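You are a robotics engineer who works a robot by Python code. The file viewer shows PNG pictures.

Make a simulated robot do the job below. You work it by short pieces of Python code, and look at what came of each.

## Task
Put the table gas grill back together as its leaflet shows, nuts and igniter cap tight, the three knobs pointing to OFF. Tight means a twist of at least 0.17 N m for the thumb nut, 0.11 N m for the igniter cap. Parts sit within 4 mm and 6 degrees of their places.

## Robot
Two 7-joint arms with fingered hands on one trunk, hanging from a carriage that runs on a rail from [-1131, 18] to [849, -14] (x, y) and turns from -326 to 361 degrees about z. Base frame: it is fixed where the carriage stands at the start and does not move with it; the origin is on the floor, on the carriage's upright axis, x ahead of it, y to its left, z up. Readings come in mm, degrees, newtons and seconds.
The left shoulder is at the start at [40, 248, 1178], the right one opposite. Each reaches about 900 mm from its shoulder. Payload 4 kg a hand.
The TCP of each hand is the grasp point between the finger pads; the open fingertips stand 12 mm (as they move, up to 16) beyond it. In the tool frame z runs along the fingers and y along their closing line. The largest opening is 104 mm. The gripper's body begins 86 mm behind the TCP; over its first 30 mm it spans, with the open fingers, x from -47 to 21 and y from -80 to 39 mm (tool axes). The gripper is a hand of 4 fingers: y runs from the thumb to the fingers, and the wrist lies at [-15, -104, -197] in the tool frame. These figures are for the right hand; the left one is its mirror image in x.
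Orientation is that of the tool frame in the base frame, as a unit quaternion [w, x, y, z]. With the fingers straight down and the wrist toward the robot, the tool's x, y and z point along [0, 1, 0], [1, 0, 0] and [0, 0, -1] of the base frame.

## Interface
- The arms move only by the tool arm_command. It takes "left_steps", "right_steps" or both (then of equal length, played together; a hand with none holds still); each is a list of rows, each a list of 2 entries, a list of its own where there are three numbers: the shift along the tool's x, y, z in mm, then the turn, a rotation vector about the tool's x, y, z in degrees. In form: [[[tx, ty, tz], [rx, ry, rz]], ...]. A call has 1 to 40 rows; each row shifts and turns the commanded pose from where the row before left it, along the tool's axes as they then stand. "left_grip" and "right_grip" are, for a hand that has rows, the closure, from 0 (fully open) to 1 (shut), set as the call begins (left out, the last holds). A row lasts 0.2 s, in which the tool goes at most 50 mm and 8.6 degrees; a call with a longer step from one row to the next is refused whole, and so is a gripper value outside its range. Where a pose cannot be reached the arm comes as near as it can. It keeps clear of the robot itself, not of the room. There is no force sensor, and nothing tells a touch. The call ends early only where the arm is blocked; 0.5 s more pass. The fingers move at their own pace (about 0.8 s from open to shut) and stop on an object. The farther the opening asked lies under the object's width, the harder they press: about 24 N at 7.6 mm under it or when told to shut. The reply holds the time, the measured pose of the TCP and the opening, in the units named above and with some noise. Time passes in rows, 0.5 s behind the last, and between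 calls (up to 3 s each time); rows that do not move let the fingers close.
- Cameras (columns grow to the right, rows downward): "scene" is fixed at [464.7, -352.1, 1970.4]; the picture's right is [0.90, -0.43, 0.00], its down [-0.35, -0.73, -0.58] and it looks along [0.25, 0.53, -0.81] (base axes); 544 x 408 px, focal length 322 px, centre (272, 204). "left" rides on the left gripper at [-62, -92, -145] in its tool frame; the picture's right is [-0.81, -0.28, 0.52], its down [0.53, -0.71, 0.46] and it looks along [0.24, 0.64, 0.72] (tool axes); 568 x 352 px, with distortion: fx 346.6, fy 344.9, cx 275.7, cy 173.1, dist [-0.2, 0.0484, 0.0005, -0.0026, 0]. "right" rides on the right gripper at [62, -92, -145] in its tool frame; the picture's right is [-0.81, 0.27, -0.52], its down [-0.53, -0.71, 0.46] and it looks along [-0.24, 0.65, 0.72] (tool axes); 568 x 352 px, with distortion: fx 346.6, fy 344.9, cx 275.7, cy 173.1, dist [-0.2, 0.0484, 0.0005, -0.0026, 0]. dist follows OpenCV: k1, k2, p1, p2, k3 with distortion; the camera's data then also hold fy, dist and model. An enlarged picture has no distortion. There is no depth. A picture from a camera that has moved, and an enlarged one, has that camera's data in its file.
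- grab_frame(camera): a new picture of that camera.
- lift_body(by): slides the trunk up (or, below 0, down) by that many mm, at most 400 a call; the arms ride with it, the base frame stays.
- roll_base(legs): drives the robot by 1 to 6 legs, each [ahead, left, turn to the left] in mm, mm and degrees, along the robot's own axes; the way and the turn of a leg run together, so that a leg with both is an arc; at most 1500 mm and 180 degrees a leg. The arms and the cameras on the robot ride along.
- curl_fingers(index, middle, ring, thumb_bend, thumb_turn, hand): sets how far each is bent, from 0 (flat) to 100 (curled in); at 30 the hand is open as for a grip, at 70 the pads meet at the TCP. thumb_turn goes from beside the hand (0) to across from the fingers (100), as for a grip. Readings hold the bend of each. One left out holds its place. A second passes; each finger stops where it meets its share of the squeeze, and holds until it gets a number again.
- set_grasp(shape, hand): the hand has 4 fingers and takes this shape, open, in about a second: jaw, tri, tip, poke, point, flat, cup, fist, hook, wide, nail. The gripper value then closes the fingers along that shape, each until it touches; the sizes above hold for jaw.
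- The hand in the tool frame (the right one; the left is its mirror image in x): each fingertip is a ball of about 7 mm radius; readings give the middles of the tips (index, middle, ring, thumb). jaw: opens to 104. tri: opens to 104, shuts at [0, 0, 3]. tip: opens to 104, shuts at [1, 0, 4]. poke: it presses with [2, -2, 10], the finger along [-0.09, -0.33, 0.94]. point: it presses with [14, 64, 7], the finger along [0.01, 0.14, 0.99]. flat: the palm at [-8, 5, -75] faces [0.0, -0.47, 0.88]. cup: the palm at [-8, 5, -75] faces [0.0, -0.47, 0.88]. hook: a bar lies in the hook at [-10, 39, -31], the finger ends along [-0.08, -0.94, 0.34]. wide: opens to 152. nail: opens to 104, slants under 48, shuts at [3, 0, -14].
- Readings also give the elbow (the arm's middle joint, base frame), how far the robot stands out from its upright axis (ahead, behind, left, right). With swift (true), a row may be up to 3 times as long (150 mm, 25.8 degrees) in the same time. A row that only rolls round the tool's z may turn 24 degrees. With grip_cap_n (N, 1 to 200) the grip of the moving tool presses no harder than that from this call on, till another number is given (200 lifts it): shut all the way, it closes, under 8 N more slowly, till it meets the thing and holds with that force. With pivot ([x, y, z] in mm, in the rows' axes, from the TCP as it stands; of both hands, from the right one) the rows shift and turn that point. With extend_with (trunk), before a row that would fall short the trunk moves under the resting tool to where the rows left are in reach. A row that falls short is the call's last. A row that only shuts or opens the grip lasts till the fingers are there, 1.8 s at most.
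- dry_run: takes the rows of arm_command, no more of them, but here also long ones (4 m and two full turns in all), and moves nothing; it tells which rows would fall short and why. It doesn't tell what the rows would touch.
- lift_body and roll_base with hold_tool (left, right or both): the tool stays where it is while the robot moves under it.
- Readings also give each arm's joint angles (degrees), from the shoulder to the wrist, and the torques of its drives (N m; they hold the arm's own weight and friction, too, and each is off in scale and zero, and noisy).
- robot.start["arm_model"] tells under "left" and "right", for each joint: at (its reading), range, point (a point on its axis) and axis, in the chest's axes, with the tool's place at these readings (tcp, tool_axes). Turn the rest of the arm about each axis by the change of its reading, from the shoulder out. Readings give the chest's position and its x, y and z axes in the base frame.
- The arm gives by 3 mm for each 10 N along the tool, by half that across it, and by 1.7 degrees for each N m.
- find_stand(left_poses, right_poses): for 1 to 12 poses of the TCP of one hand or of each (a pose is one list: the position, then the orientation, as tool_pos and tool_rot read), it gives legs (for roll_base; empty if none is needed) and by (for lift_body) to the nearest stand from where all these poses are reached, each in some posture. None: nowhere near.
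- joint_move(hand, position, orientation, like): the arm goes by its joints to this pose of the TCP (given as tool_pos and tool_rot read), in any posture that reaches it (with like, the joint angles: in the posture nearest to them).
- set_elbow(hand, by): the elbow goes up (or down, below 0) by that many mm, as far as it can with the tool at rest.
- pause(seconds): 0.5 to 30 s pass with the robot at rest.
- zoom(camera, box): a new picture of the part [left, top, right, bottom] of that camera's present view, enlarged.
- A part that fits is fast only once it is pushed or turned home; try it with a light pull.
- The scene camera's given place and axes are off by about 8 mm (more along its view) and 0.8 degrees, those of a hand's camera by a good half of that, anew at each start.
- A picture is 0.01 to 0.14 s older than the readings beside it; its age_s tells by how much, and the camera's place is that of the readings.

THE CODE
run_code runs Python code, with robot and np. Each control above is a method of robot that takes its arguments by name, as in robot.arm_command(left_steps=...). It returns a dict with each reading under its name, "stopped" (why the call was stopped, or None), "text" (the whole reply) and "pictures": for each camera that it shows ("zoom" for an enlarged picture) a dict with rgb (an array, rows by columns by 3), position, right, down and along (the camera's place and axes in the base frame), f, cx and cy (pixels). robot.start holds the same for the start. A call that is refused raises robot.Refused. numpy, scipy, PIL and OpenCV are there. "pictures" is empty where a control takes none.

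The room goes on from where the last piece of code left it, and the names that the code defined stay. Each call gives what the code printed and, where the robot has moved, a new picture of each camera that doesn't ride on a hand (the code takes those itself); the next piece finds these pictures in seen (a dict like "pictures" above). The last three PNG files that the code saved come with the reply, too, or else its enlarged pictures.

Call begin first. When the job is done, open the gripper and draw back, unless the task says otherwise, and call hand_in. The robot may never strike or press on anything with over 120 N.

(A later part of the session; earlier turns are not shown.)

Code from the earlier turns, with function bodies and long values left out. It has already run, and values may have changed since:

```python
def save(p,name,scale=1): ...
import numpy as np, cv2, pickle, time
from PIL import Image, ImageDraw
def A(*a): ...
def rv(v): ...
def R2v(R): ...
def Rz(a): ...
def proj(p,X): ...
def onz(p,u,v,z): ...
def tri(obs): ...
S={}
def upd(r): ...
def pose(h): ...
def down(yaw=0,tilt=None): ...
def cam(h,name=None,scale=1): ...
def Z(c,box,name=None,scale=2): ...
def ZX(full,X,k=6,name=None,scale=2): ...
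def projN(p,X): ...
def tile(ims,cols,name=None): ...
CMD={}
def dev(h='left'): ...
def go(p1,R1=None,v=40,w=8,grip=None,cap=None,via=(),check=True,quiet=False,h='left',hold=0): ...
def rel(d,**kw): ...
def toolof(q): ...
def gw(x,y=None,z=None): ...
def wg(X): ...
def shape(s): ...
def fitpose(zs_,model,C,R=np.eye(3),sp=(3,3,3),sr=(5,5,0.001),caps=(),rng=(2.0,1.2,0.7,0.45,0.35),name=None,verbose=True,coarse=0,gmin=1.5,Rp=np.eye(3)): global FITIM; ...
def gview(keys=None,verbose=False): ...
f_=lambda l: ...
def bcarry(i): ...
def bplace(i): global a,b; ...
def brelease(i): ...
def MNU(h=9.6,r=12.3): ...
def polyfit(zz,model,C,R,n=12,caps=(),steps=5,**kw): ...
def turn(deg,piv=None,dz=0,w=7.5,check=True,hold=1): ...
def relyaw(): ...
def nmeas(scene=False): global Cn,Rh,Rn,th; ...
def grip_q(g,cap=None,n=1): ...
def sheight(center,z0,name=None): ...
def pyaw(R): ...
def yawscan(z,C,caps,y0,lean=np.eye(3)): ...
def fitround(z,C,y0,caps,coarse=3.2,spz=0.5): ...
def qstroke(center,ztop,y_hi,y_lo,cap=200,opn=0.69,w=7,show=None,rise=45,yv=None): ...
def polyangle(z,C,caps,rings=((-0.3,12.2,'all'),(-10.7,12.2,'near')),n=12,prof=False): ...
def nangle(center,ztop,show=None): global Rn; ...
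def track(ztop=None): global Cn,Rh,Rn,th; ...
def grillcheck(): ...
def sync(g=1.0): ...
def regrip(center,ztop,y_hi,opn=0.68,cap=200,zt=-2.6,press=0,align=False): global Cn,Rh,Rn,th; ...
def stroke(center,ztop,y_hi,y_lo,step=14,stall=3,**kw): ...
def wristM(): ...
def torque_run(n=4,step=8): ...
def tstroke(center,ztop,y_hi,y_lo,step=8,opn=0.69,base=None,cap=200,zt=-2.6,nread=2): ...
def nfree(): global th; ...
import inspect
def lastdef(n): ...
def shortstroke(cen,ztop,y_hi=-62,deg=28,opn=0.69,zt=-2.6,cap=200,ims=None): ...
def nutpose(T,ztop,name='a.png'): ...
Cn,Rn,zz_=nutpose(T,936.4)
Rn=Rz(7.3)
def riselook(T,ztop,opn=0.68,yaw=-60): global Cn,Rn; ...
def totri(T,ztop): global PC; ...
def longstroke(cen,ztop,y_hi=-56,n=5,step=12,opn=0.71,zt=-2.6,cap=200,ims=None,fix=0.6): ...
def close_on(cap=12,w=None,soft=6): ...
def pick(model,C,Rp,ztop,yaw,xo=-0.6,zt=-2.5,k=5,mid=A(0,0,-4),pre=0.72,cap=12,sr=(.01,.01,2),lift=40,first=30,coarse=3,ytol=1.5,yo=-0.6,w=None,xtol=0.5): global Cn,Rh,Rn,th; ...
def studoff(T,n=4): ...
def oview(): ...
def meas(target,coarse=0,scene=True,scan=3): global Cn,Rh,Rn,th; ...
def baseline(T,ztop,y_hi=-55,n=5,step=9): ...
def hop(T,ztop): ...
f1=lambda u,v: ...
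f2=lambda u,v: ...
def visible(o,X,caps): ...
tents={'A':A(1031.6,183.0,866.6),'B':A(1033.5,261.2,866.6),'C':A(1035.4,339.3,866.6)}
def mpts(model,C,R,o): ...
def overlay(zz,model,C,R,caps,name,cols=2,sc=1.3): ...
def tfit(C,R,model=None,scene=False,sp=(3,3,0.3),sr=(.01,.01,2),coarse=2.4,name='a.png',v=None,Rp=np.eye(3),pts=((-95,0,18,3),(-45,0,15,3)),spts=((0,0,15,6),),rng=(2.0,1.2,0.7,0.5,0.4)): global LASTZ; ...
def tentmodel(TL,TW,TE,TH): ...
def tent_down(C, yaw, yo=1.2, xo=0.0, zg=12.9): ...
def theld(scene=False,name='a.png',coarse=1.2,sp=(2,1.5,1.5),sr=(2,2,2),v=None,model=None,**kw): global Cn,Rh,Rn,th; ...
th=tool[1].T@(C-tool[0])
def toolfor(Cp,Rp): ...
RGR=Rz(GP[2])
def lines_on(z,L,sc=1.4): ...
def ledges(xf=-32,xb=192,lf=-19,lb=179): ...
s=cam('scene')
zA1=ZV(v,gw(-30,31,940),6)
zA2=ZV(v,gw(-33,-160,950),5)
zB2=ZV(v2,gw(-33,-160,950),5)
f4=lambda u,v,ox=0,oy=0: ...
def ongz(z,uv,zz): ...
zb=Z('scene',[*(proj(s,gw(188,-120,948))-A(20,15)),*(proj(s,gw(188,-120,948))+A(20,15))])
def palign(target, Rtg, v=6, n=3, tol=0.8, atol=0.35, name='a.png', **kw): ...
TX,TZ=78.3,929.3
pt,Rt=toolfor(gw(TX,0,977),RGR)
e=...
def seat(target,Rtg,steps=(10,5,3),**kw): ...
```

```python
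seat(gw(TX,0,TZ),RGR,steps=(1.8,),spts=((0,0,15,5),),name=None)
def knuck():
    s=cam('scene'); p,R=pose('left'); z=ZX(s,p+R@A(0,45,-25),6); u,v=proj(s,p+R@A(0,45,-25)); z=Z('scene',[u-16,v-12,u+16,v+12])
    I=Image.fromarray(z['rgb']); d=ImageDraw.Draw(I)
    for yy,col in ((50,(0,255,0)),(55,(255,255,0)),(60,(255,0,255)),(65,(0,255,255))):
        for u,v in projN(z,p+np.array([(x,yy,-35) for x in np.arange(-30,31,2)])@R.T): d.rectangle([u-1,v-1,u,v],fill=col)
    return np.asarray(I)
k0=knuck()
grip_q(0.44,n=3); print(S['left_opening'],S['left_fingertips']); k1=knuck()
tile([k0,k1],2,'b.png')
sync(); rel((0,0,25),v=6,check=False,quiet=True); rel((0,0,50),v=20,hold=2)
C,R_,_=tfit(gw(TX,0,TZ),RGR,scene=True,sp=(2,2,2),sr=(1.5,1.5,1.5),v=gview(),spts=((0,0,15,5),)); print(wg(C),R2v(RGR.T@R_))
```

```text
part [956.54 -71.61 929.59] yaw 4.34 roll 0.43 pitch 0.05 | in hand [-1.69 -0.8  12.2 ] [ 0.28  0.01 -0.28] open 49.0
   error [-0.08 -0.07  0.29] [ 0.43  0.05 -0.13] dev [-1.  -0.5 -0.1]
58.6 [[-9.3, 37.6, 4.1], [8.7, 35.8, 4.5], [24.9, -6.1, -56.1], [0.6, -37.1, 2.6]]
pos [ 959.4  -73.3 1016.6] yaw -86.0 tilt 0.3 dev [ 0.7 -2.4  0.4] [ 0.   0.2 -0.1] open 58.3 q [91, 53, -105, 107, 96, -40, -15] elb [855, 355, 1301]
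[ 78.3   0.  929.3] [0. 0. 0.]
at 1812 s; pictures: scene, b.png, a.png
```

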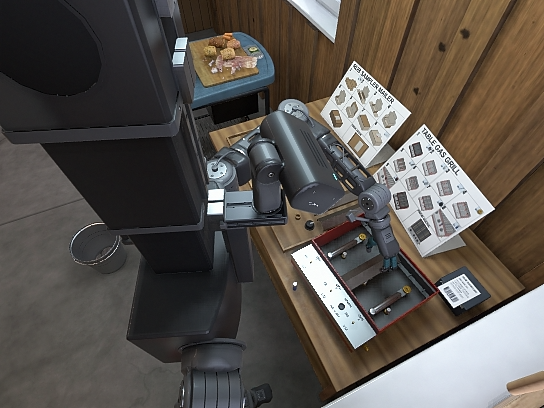

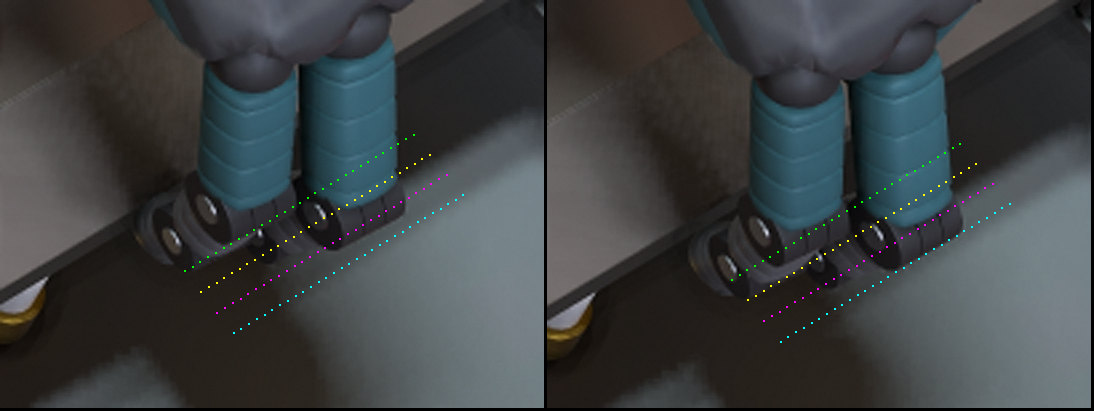

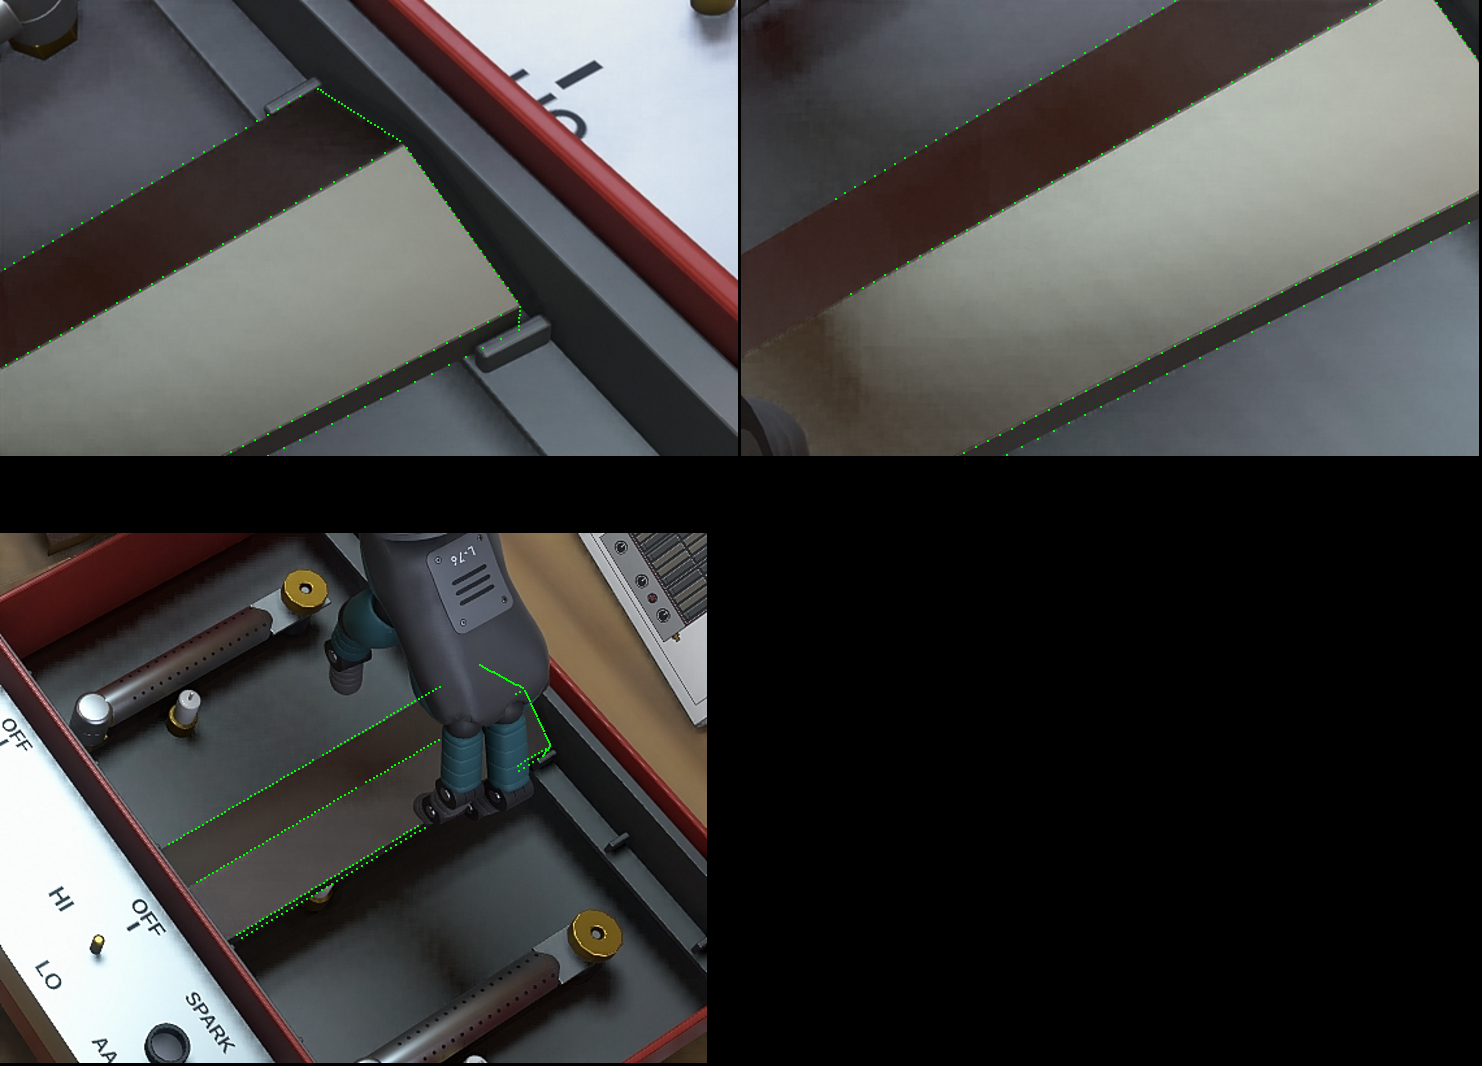

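```python
s_=inspect.getsource(fitpose) if False else lastdef('fitpose')
s_=s_.replace("x[:3]=Rp.T@D[np.argmax(sc)]","x[:3]=np.round(Rp.T@D[np.argmax(sc)],6)").replace("s_=least_squares(f2,x,x_scale=np.minimum(sg,1)); x=s_.x","x0_=x.copy(); s_=least_squares(lambda d:f2(x0_+d),np.zeros(6),x_scale=np.minimum(sg,1)); x=x0_+s_.x")
exec(s_)
C,R_,_=tfit(gw(TX,0,TZ),RGR,scene=True,sp=(2,2,2),sr=(1.5,1.5,1.5),v=gview(),spts=((0,0,15,5),),name=None); print('tent 2',wg(C),R2v(RGR.T@R_))
rel((0,0,35),quiet=True); shape('tip'); grip_q(0.39,n=3); print(S['left_opening'],S['left_fingertips'])
C=tents['B'].copy(); C[2]=866.7
go(C+A(0,0,75),down(-92),via=[(C+A(0,0,185),down(-92))],v=30,hold=2)
C,Rt=tent_down(C,-1.9,yo=1.0,xo=0.0,zg=12.4); l=cam('left','l.png',2)
```

```text
tent 2 [ 78.3   -0.04 929.42] [ 0.04  0.19 -0.12]
62.8 [[-0.8, 39.4, 4.3], [9.0, -4.5, -47.0], [25.8, -8.1, -56.5], [-0.8, -39.2, 2.7]]
pos [1032.5  261.6  941.5] yaw -92.2 tilt 0.3 dev [-1.   0.4 -0.2] [-0.2 -0.1 -0.2] open 62.8 q [79, 81, -103, 86, 131, -57, -87] elb [748, 479, 1278]
40 tent [1032.36  261.48  866.7 ] yaw -1.98 in tool [ 0.04  0.92 39.4 ]
24 tent [1033.45  261.22  866.7 ] yaw -2.00 in tool [-0.77  0.8  24.56]
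down: tent [1032.83  261.62  867.19] yaw -1.94 in tool [-0.75 -0.22 12.85]
pos [1033.9  261.5  879.7] yaw -91.6 tilt 0.3 dev [ 1.5 -1.   1.2] [0.  0.3 0.4] open 62.6 q [73, 76, -106, 79, 138, -52, -94] elb [765, 459, 1265]
at 1823 s; pictures: scene, a.png, l.png
```

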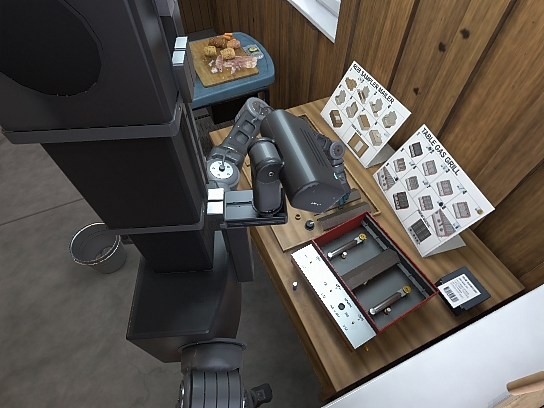

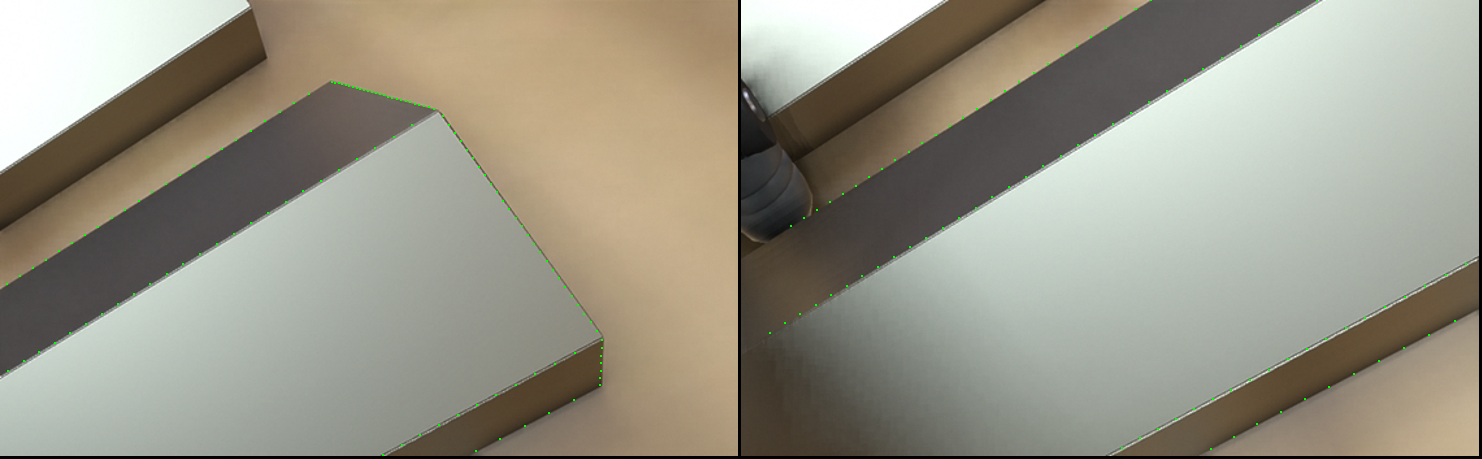

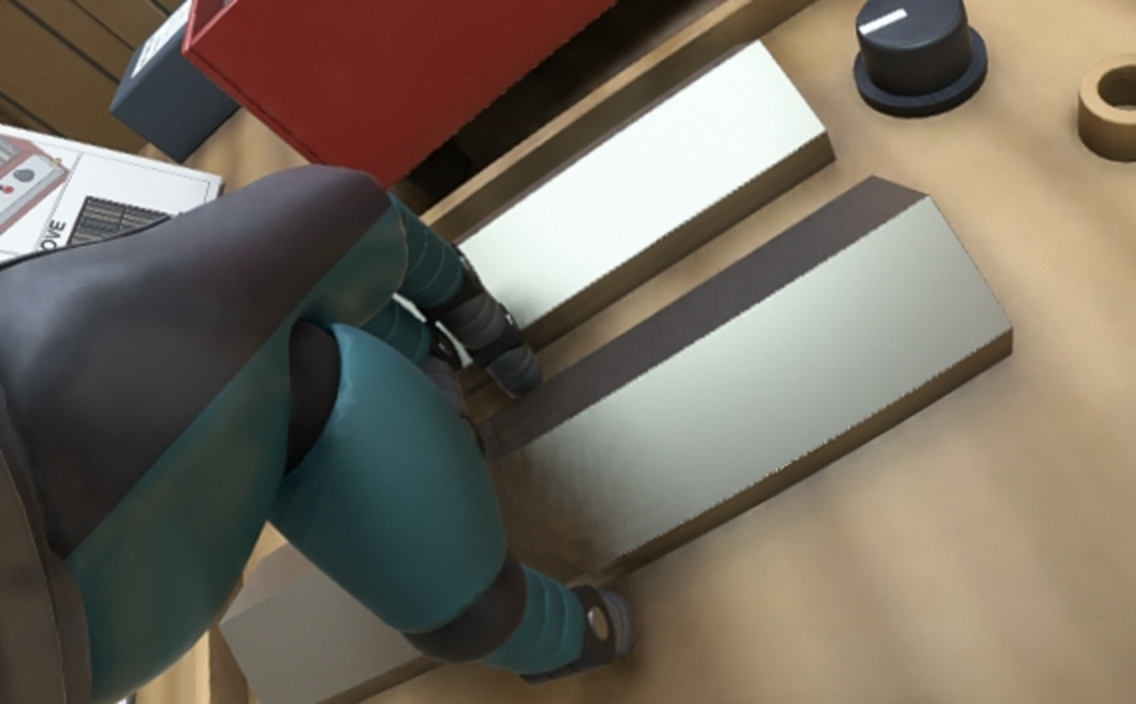

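```python
p,R=toolof(cam('left')); th=R.T@(C-p); Rh=R.T@Rt
close_on(cap=16,w=57,soft=8); theld(name=None)
rel((0,0,12),v=3,check=False,hold=1); theld(name=None)
for i in range(2): upd(robot.pause(seconds=4)); theld()
```

```text
closing [53.5, 50.6, 50.4, 48.6, 48.1] tips [-0.7, 31.6, 3.8] [-0.2, -33.9, 2.7]
 part [1033.17  261.22  866.6 ] yaw -2.14 roll -0.01 pitch 0.21 | in hand [-1.23 -0.56 13.12] [-0.02 -0.1   0.61] open 48.1
pos [1034.2  260.8  890.9] yaw -91.6 tilt 0.3 dev [ 1.8 -1.7  0.4] [0.2 0.1 0.4] open 48.4 q [75, 77, -106, 80, 136, -52, -93] elb [764, 462, 1271]
 part [1032.16  262.68  878.68] yaw -1.53 roll 0.01 pitch -0.66 | in hand [-1.72 -1.23 12.7 ] [-0.25  0.71 -0.04] open 48.4
 part [1032.21  262.71  878.65] yaw -1.04 roll 0.03 pitch -0.42 | in hand [-1.92 -1.2  12.53] [-0.21  0.47 -0.51] open 48.1
 part [1032.91  262.9   878.7 ] yaw -1.62 roll 0.22 pitch -0.95 | in hand [-1.22 -1.41 12.48] [-0.03  1.    0.06] open 47.8
at 1836 s; pictures: scene, a.png
```

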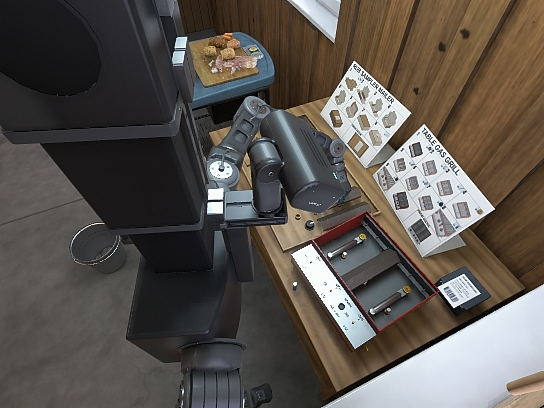

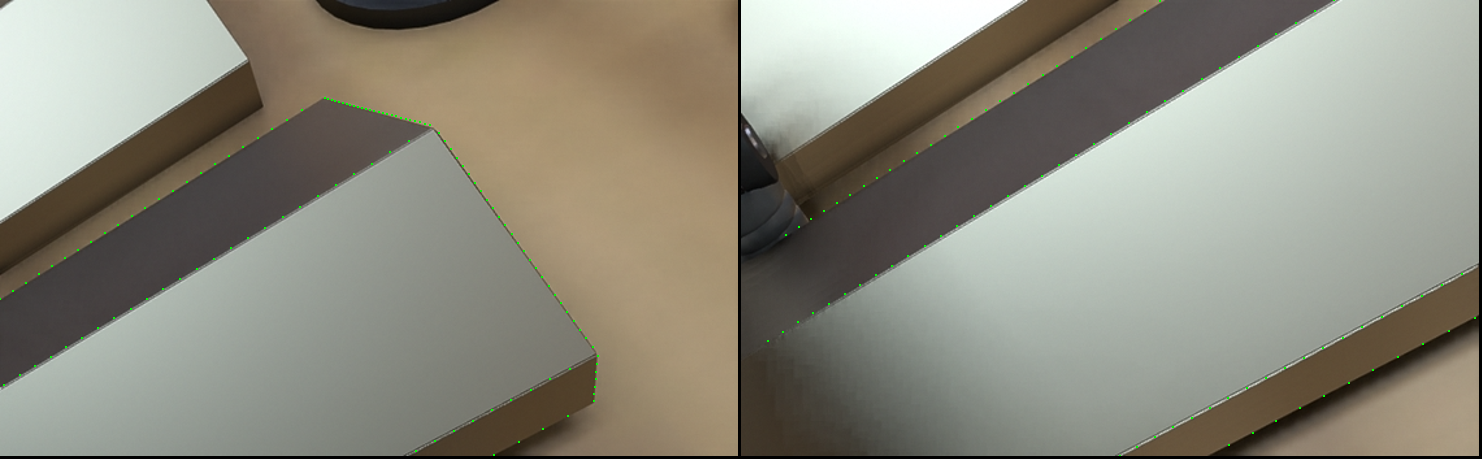

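```python
p=CMD['left'][0]; pt,Rt=toolfor(gw(TX,-116,1002),RGR)
go(pt,Rt,via=[(A(p[0],p[1],p[2]+30),None,8),(A(p[0],p[1],1030),None,18),(A(pt[0],pt[1],1030),Rt,20)],v=8,hold=2)
theld(scene=True,v=gview(),spts=((0,0,15,5),),coarse=2,rng=(3,2,1.2,0.7,0.5,0.4)); l=cam('left','l.png',2); print(wg(Cn))
```

```text
pos [ 970.2 -191.1 1012.6] yaw -85.1 tilt 1.2 dev [ 3.  -2.6 -1.9] [-0.1  0.1  0.4] open 47.7 q [93, 32, -108, 90, 100, -37, -10] elb [887, 241, 1305]
 part [ 969.46 -190.1   999.72] yaw 4.87 roll -0.44 pitch 0.87 | in hand [-1.01 -0.96 13.11] [-0.42  0.27 -0.06] open 47.7
[  81.86 -119.22  999.72]
at 1843 s; pictures: scene, a.png, l.png
```

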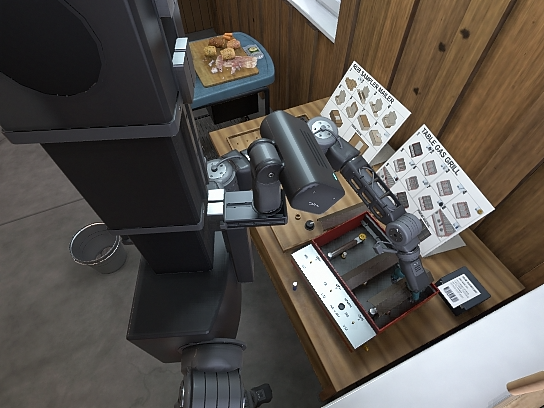

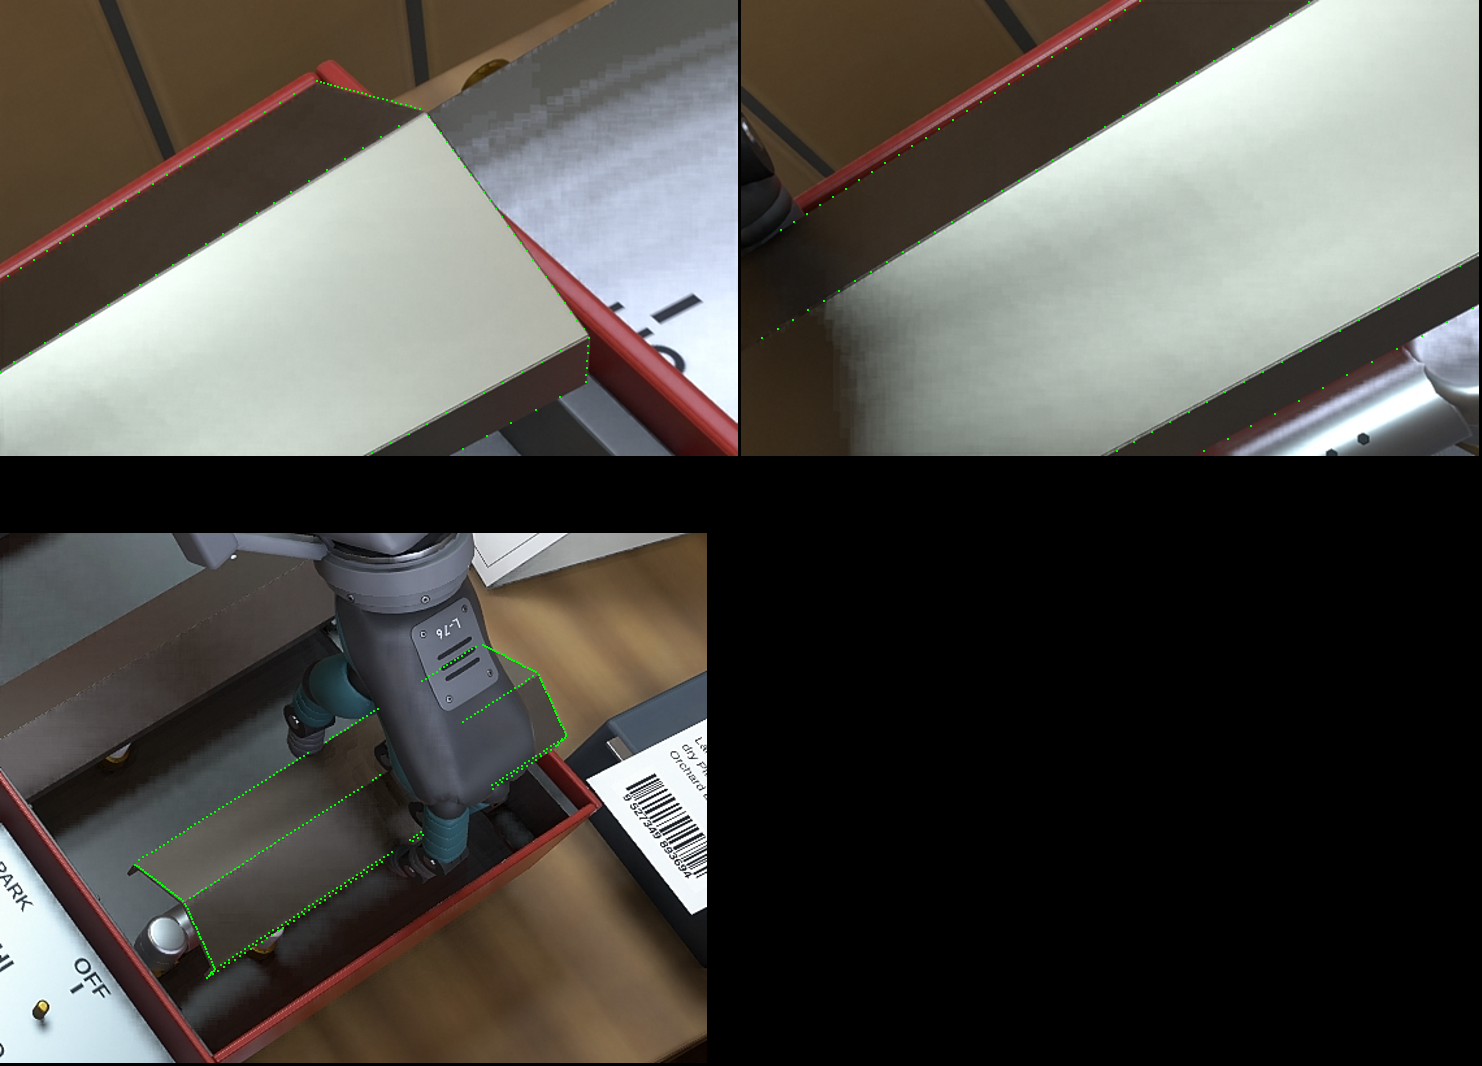

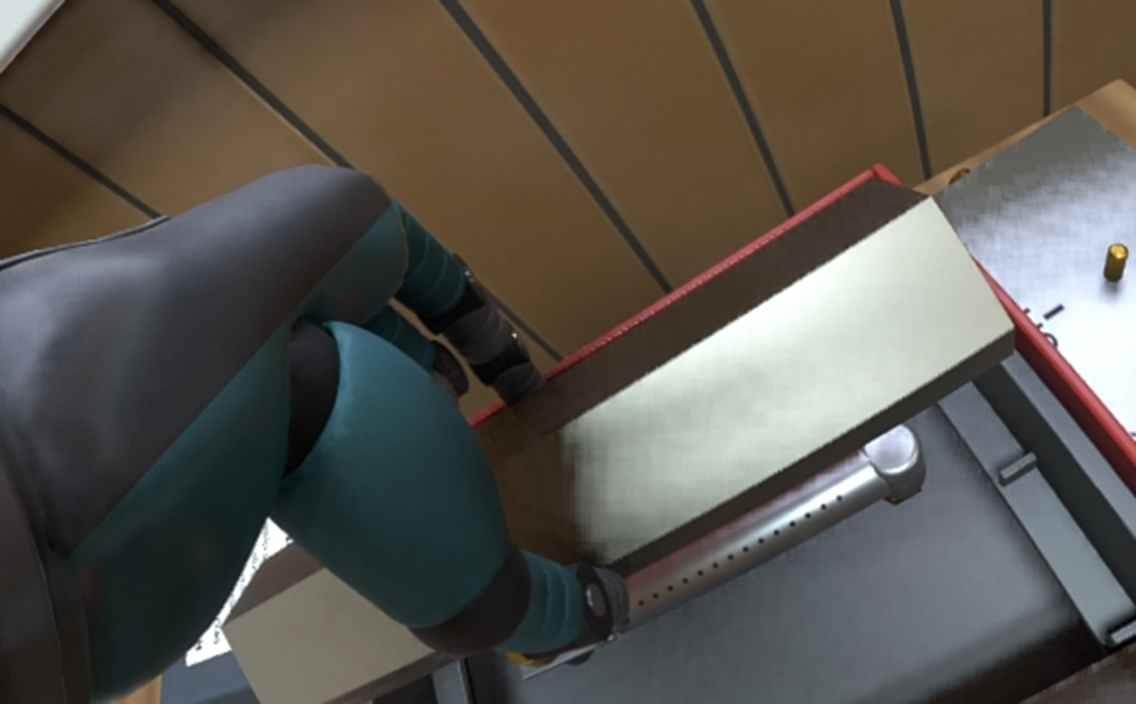

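```python
kw=dict(spts=((0,0,15,5),))
e,w=palign(gw(TX,-115.7,990),RGR,name=None,**kw)
rel((0,0,-15),v=5,check=False,quiet=True,hold=1); e,w=palign(gw(TX,-115.7,975),RGR,name=None,**kw)
if np.abs(e[:2]).max()<1.4 and abs(w[2])<0.8:
    rel((0,0,-28-e[2]),v=4,check=False,hold=1); e,w=palign(gw(TX,-115.7,946),RGR,tol=0.9,**kw)
Image.fromarray(knuck()).save('b.png')
```

```text
part [ 969.46 -190.1   999.71] yaw 4.89 roll -0.45 pitch 0.86 | in hand [-1.01 -0.96 13.12] [-0.43  0.28 -0.08] open 47.7
   error [ 3.56 -3.52  9.71] [-0.45  0.86  0.42]
 part [ 965.91 -185.59  990.27] yaw 4.39 roll 0.09 pitch -0.46 | in hand [-1.1  -0.94 13.1 ] [-0.26  0.65 -0.12] open 47.7
   error [0.38 1.26 0.27] [ 0.09 -0.46 -0.08]
 part [ 966.27 -187.26  989.74] yaw 4.48 roll 0.28 pitch 0.21 | in hand [-1.13 -0.91 13.26] [-0.32  0.47 -0.14] open 47.7
   error [ 0.6  -0.43 -0.26] [0.28 0.21 0.01]
 part [ 966.19 -185.56  974.46] yaw 4.35 roll 0.48 pitch 0.04 | in hand [-1.04 -0.93 13.01] [-0.17  0.61 -0.01] open 47.7
   error [ 0.66  1.27 -0.54] [ 0.48  0.04 -0.12]
 part [ 965.17 -187.65  975.01] yaw 4.34 roll -0.05 pitch -0.26 | in hand [-0.93 -1.13 12.68] [-0.03  0.73 -0.  ] open 47.7
   error [-0.52 -0.74  0.01] [-0.05 -0.26 -0.13]
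pos [ 966.2 -189.1  959.9] yaw -85.6 tilt 0.5 dev [ 3.6 -1.7 -2.1] [ 0.1 -0.2  0. ] open 47.7 q [88, 31, -110, 89, 96, -33, -10] elb [887, 232, 1280]
 part [ 964.65 -188.17  947.9 ] yaw 4.33 roll 0.01 pitch -0.33 | in hand [-0.96 -1.   12.78] [0.  0.8 0. ] open 47.7
   error [-1.08 -1.22  1.9 ] [ 0.01 -0.33 -0.14]
 part [ 965.05 -186.87  946.55] yaw 4.79 roll 0.22 pitch 0.18 | in hand [-0.96 -1.09 12.72] [-0.02  0.75 -0.02] open 47.7
   error [-0.58  0.05  0.55] [0.22 0.18 0.32]
at 1849 s; pictures: scene, a.png, b.png
```

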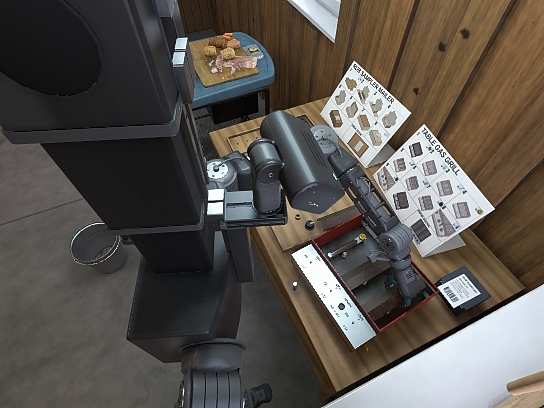

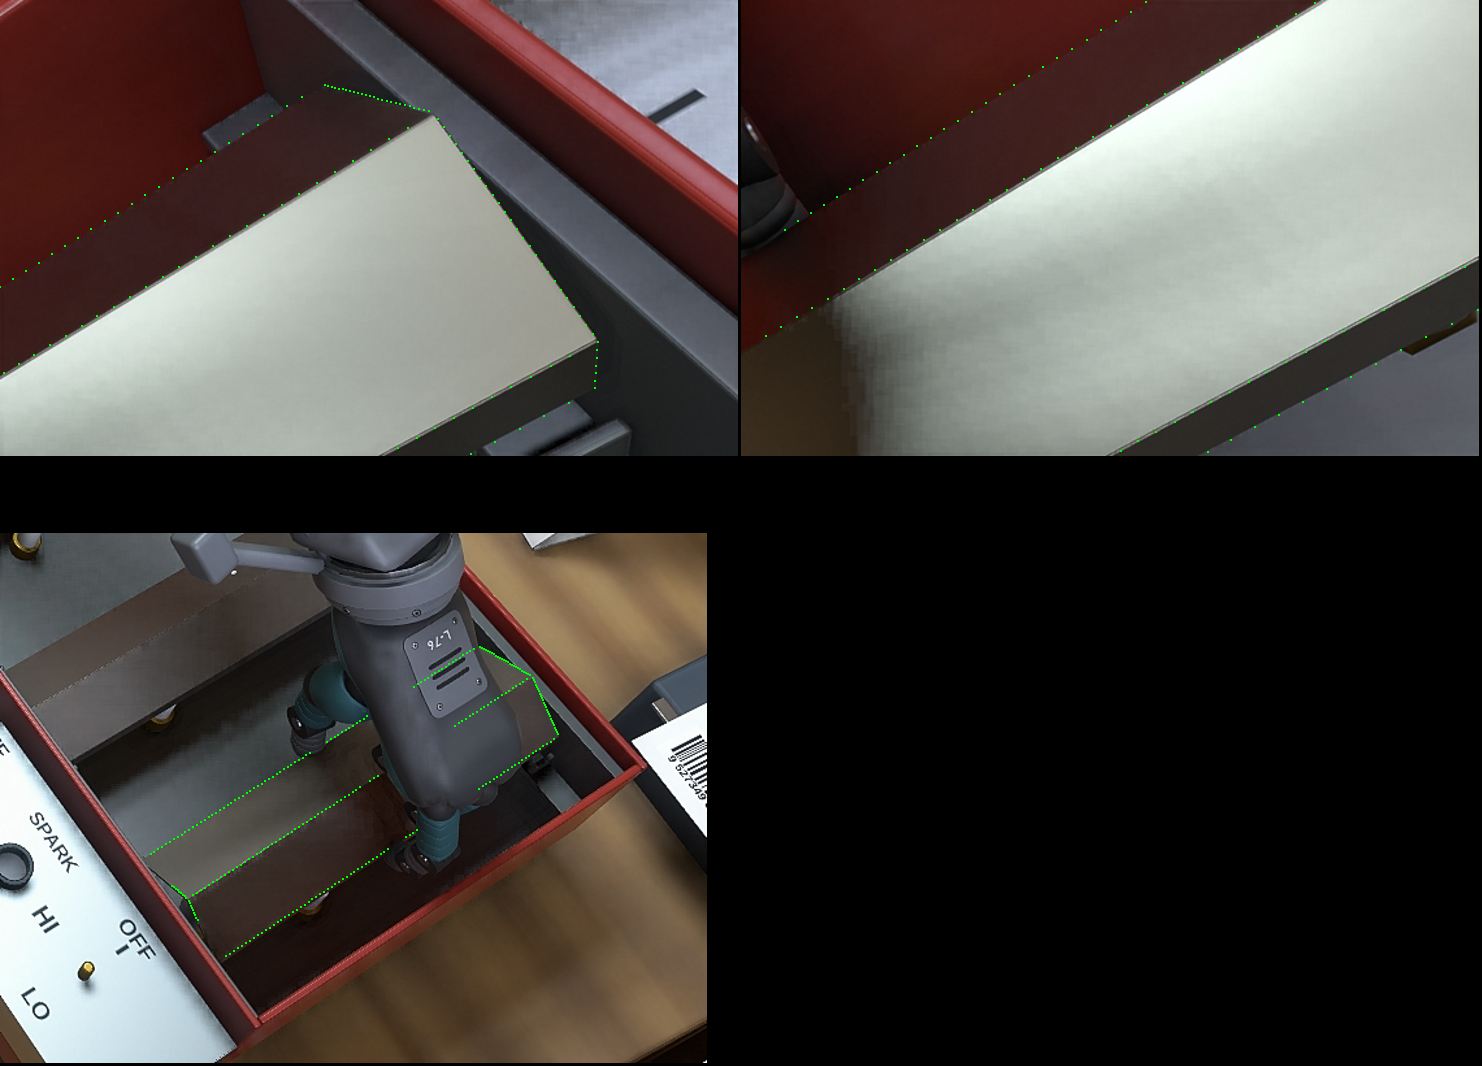

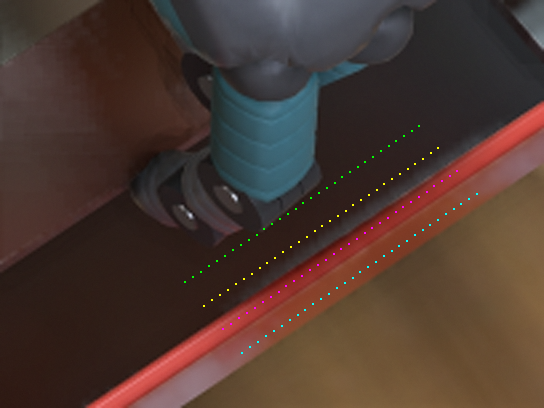

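```python
ok=seat(gw(TX,-116,TZ),RGR,steps=(10,5,3.5),**kw)
if ok and Cn[2]<TZ+1.2:
    grip_q(0.45,n=3); print(S['left_opening'],S['left_fingertips'])
    sync(); rel((0,0,25),v=5,check=False,quiet=True); rel((0,0,50),v=20,hold=2)
    C,R_,_=tfit(gw(TX,-116,TZ),RGR,scene=True,sp=(2,2,2),sr=(1.5,1.5,1.5),v=gview(),**kw); print('tent 3',wg(C),R2v(RGR.T@R_))
```

```text
part [ 965.98 -187.68  936.86] yaw 4.74 roll 0.21 pitch 0.35 | in hand [-0.9  -1.18 12.81] [-0.05  0.5   0.  ] open 47.7
   error [ 0.29 -0.53  7.56] [0.21 0.35 0.27] dev [ 3.4 -2.6 -1.3]
 part [ 964.66 -187.27  930.95] yaw 4.83 roll 0.31 pitch -0.12 | in hand [-0.82 -1.26 12.2 ] [ 0.02  1.04 -0.09] open 47.7
   error [-1.   -0.02  1.65] [ 0.31 -0.12  0.36] dev [ 2.4 -2.7 -2.5]
 part [ 965.52 -187.08  929.89] yaw 4.80 roll -0.02 pitch 0.06 | in hand [-0.64 -1.11 12.79] [-0.13  0.82 -0.23] open 44.7
   error [-0.13  0.1   0.59] [-0.02  0.06  0.32] dev [ 3.3 -2.2  0.6]
57.4 [[-0.1, 35.2, 4.1], [8.4, -4.4, -46.7], [24.9, -6.6, -56.1], [0.3, -37.2, 2.2]]
pos [ 965.8 -188.7 1015.4] yaw -85.3 tilt 1.0 dev [-0.9 -0.9  0.7] [0.1 0.1 0.1] open 57.4 q [93, 32, -108, 92, 98, -37, -9] elb [886, 243, 1308]
tent 3 [  78.79 -115.87  929.93] [-0.17 -0.13  0.52]
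at 1856 s; pictures: scene, a.png
```

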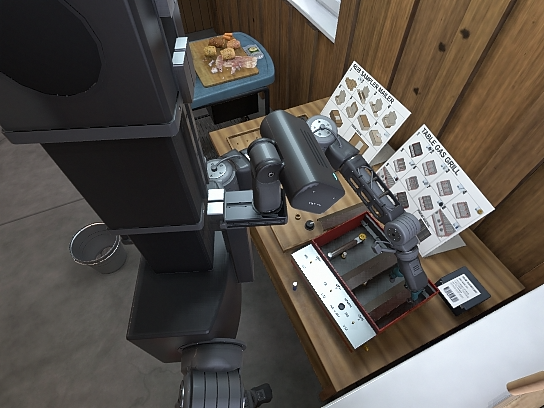

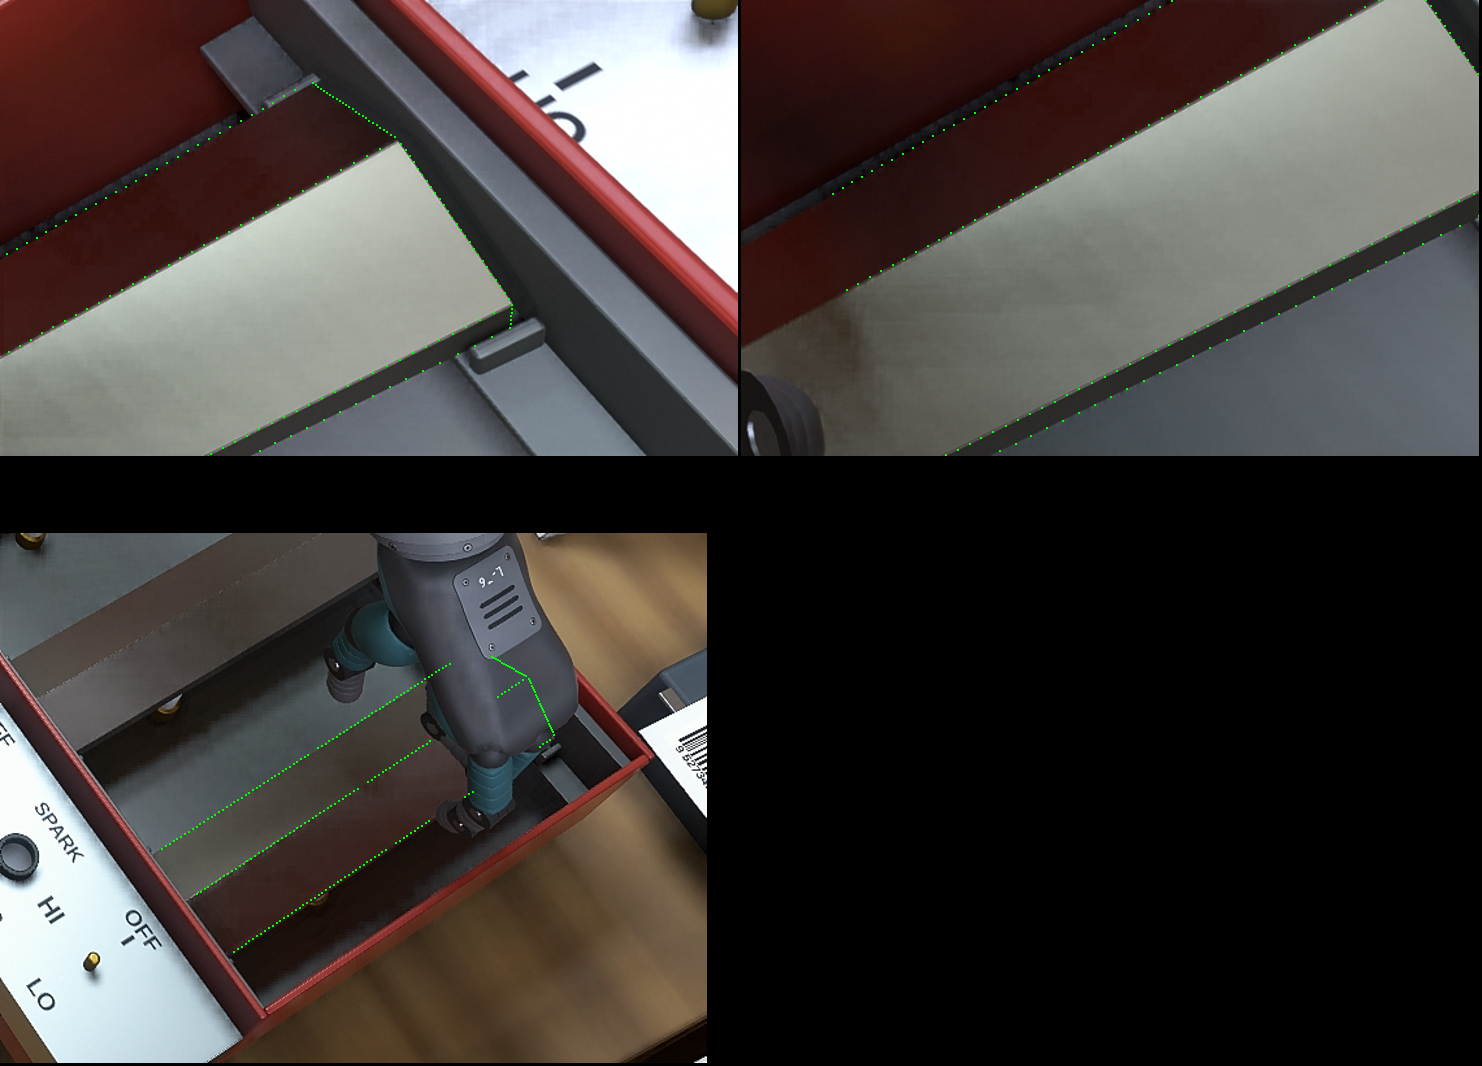

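```python
rel((0,0,30),quiet=True); grip_q(0.31,n=2); print(S['left_opening'],S['left_fingertips'])
C=tents['A'].copy(); C[2]=866.7; R=down(-92)
go(C+A(0,12,80),R,via=[(C+A(0,12,180),R)],v=30,hold=2); sync()
go(C+A(0,10,45),R,v=10,hold=2)
C,Rt,tool=tfit(C,Rz(-2)); print(C,pyaw(Rt),tool[1].T@(C-tool[0])); C[2]=866.7
l=cam('left','l.png',2); print(S['left_fingertips'])
```

```text
71.8 [[0.1, 42.8, 4.3], [9.4, -3.1, -47.2], [25.0, -7.0, -55.2], [-0.3, -43.2, 3.8]]
pos [1031.8  194.5  948. ] yaw -91.7 tilt 0.2 dev [ 0.2 -0.5  1.3] [ 0.1 -0.1  0.3] open 71.9 q [81, 77, -104, 91, 127, -52, -77] elb [762, 461, 1282]
pos [1032.6  193.6  910.7] yaw -91.7 tilt 0.1 dev [ 1.   0.6 -1. ] [ 0.1 -0.   0.3] open 71.9 q [77, 74, -104, 88, 129, -49, -81] elb [777, 453, 1270]
[1031.57  183.57  866.63] -1.8461669449825768 [ 0.01  9.64 44.06]
[[0.1, 42.8, 4.3], [9.4, -3.1, -47.2], [25.0, -7.0, -55.2], [-0.3, -43.2, 3.8]]
at 1862 s; pictures: scene, a.png, l.png
```

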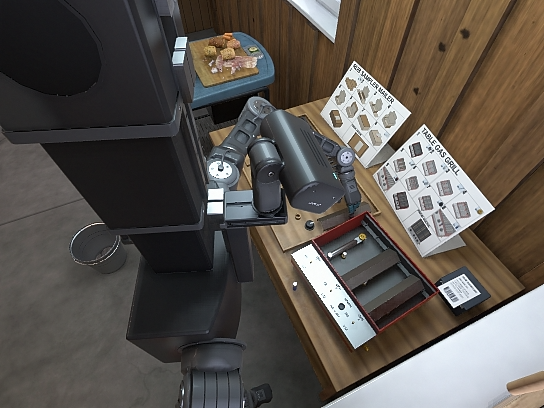

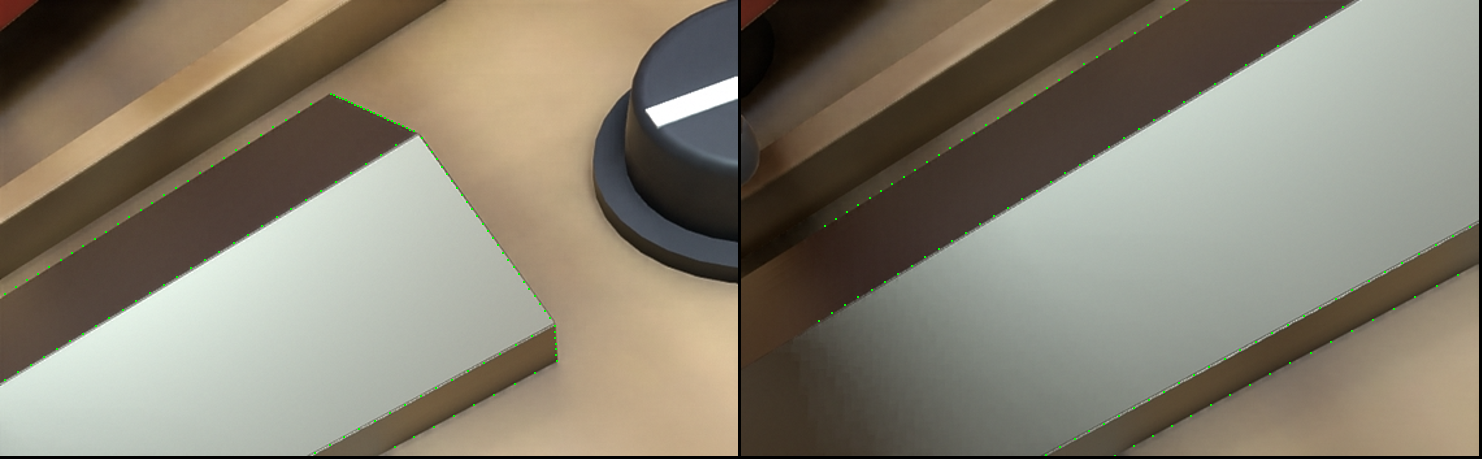

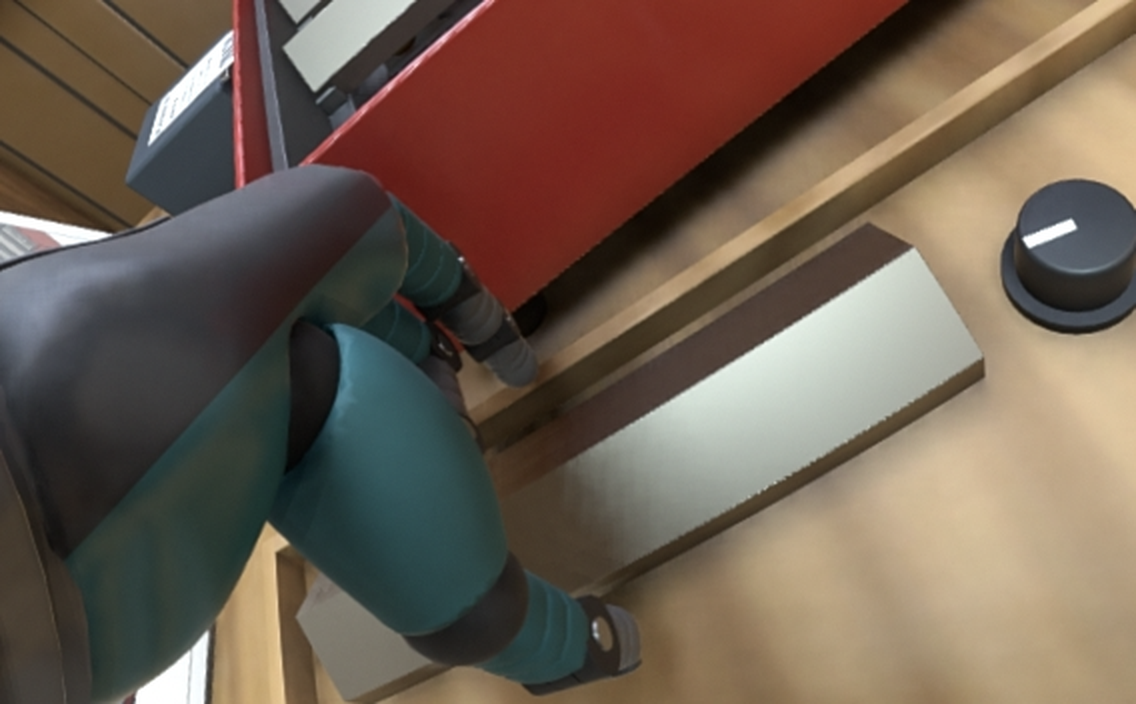

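```python
sync(); p=CMD['left'][0]; R=CMD['left'][1]
go(p+A(0,-1.3,885.6-p[2]),v=4,check=False,hold=1)
rel(-23*R[:,1]*A(1,1,0),v=3,check=False,hold=1)
rel(4*R[:,1]*A(1,1,0)+A(0,0,4),v=3,check=False,quiet=True); rel((0,0,30),v=10,check=False,hold=2)
C,Rt,tool=tfit(C+A(0.7,21,0),Rt,coarse=4,rng=(4,2,1.2,0.7,0.5)); print(C,pyaw(Rt)); C[2]=866.7; l=cam('left','l.png',1.5)
```

```text
pos [1033.   192.4  888.2] yaw -91.7 tilt 0.2 dev [1.2 0.6 2.6] [-0.2 -0.1  0.2] open 70.7 q [78, 72, -109, 85, 133, -46, -84] elb [785, 446, 1269]
pos [1031.3  213.9  886.2] yaw -91.8 tilt 0.1 dev [-1.3 -0.9  0.6] [-0.  -0.1  0.1] open 69.7 q [77, 74, -108, 84, 134, -48, -87] elb [781, 454, 1264]
pos [1029.4  210.1  919.9] yaw -91.8 tilt 0.1 dev [-3.1 -0.7  0.3] [0.1 0.  0.1] open 69.8 q [80, 77, -106, 88, 130, -50, -82] elb [768, 463, 1273]
[1031.07  204.93  866.68] -2.323071909639828
at 1868 s; pictures: scene, a.png, l.png
```

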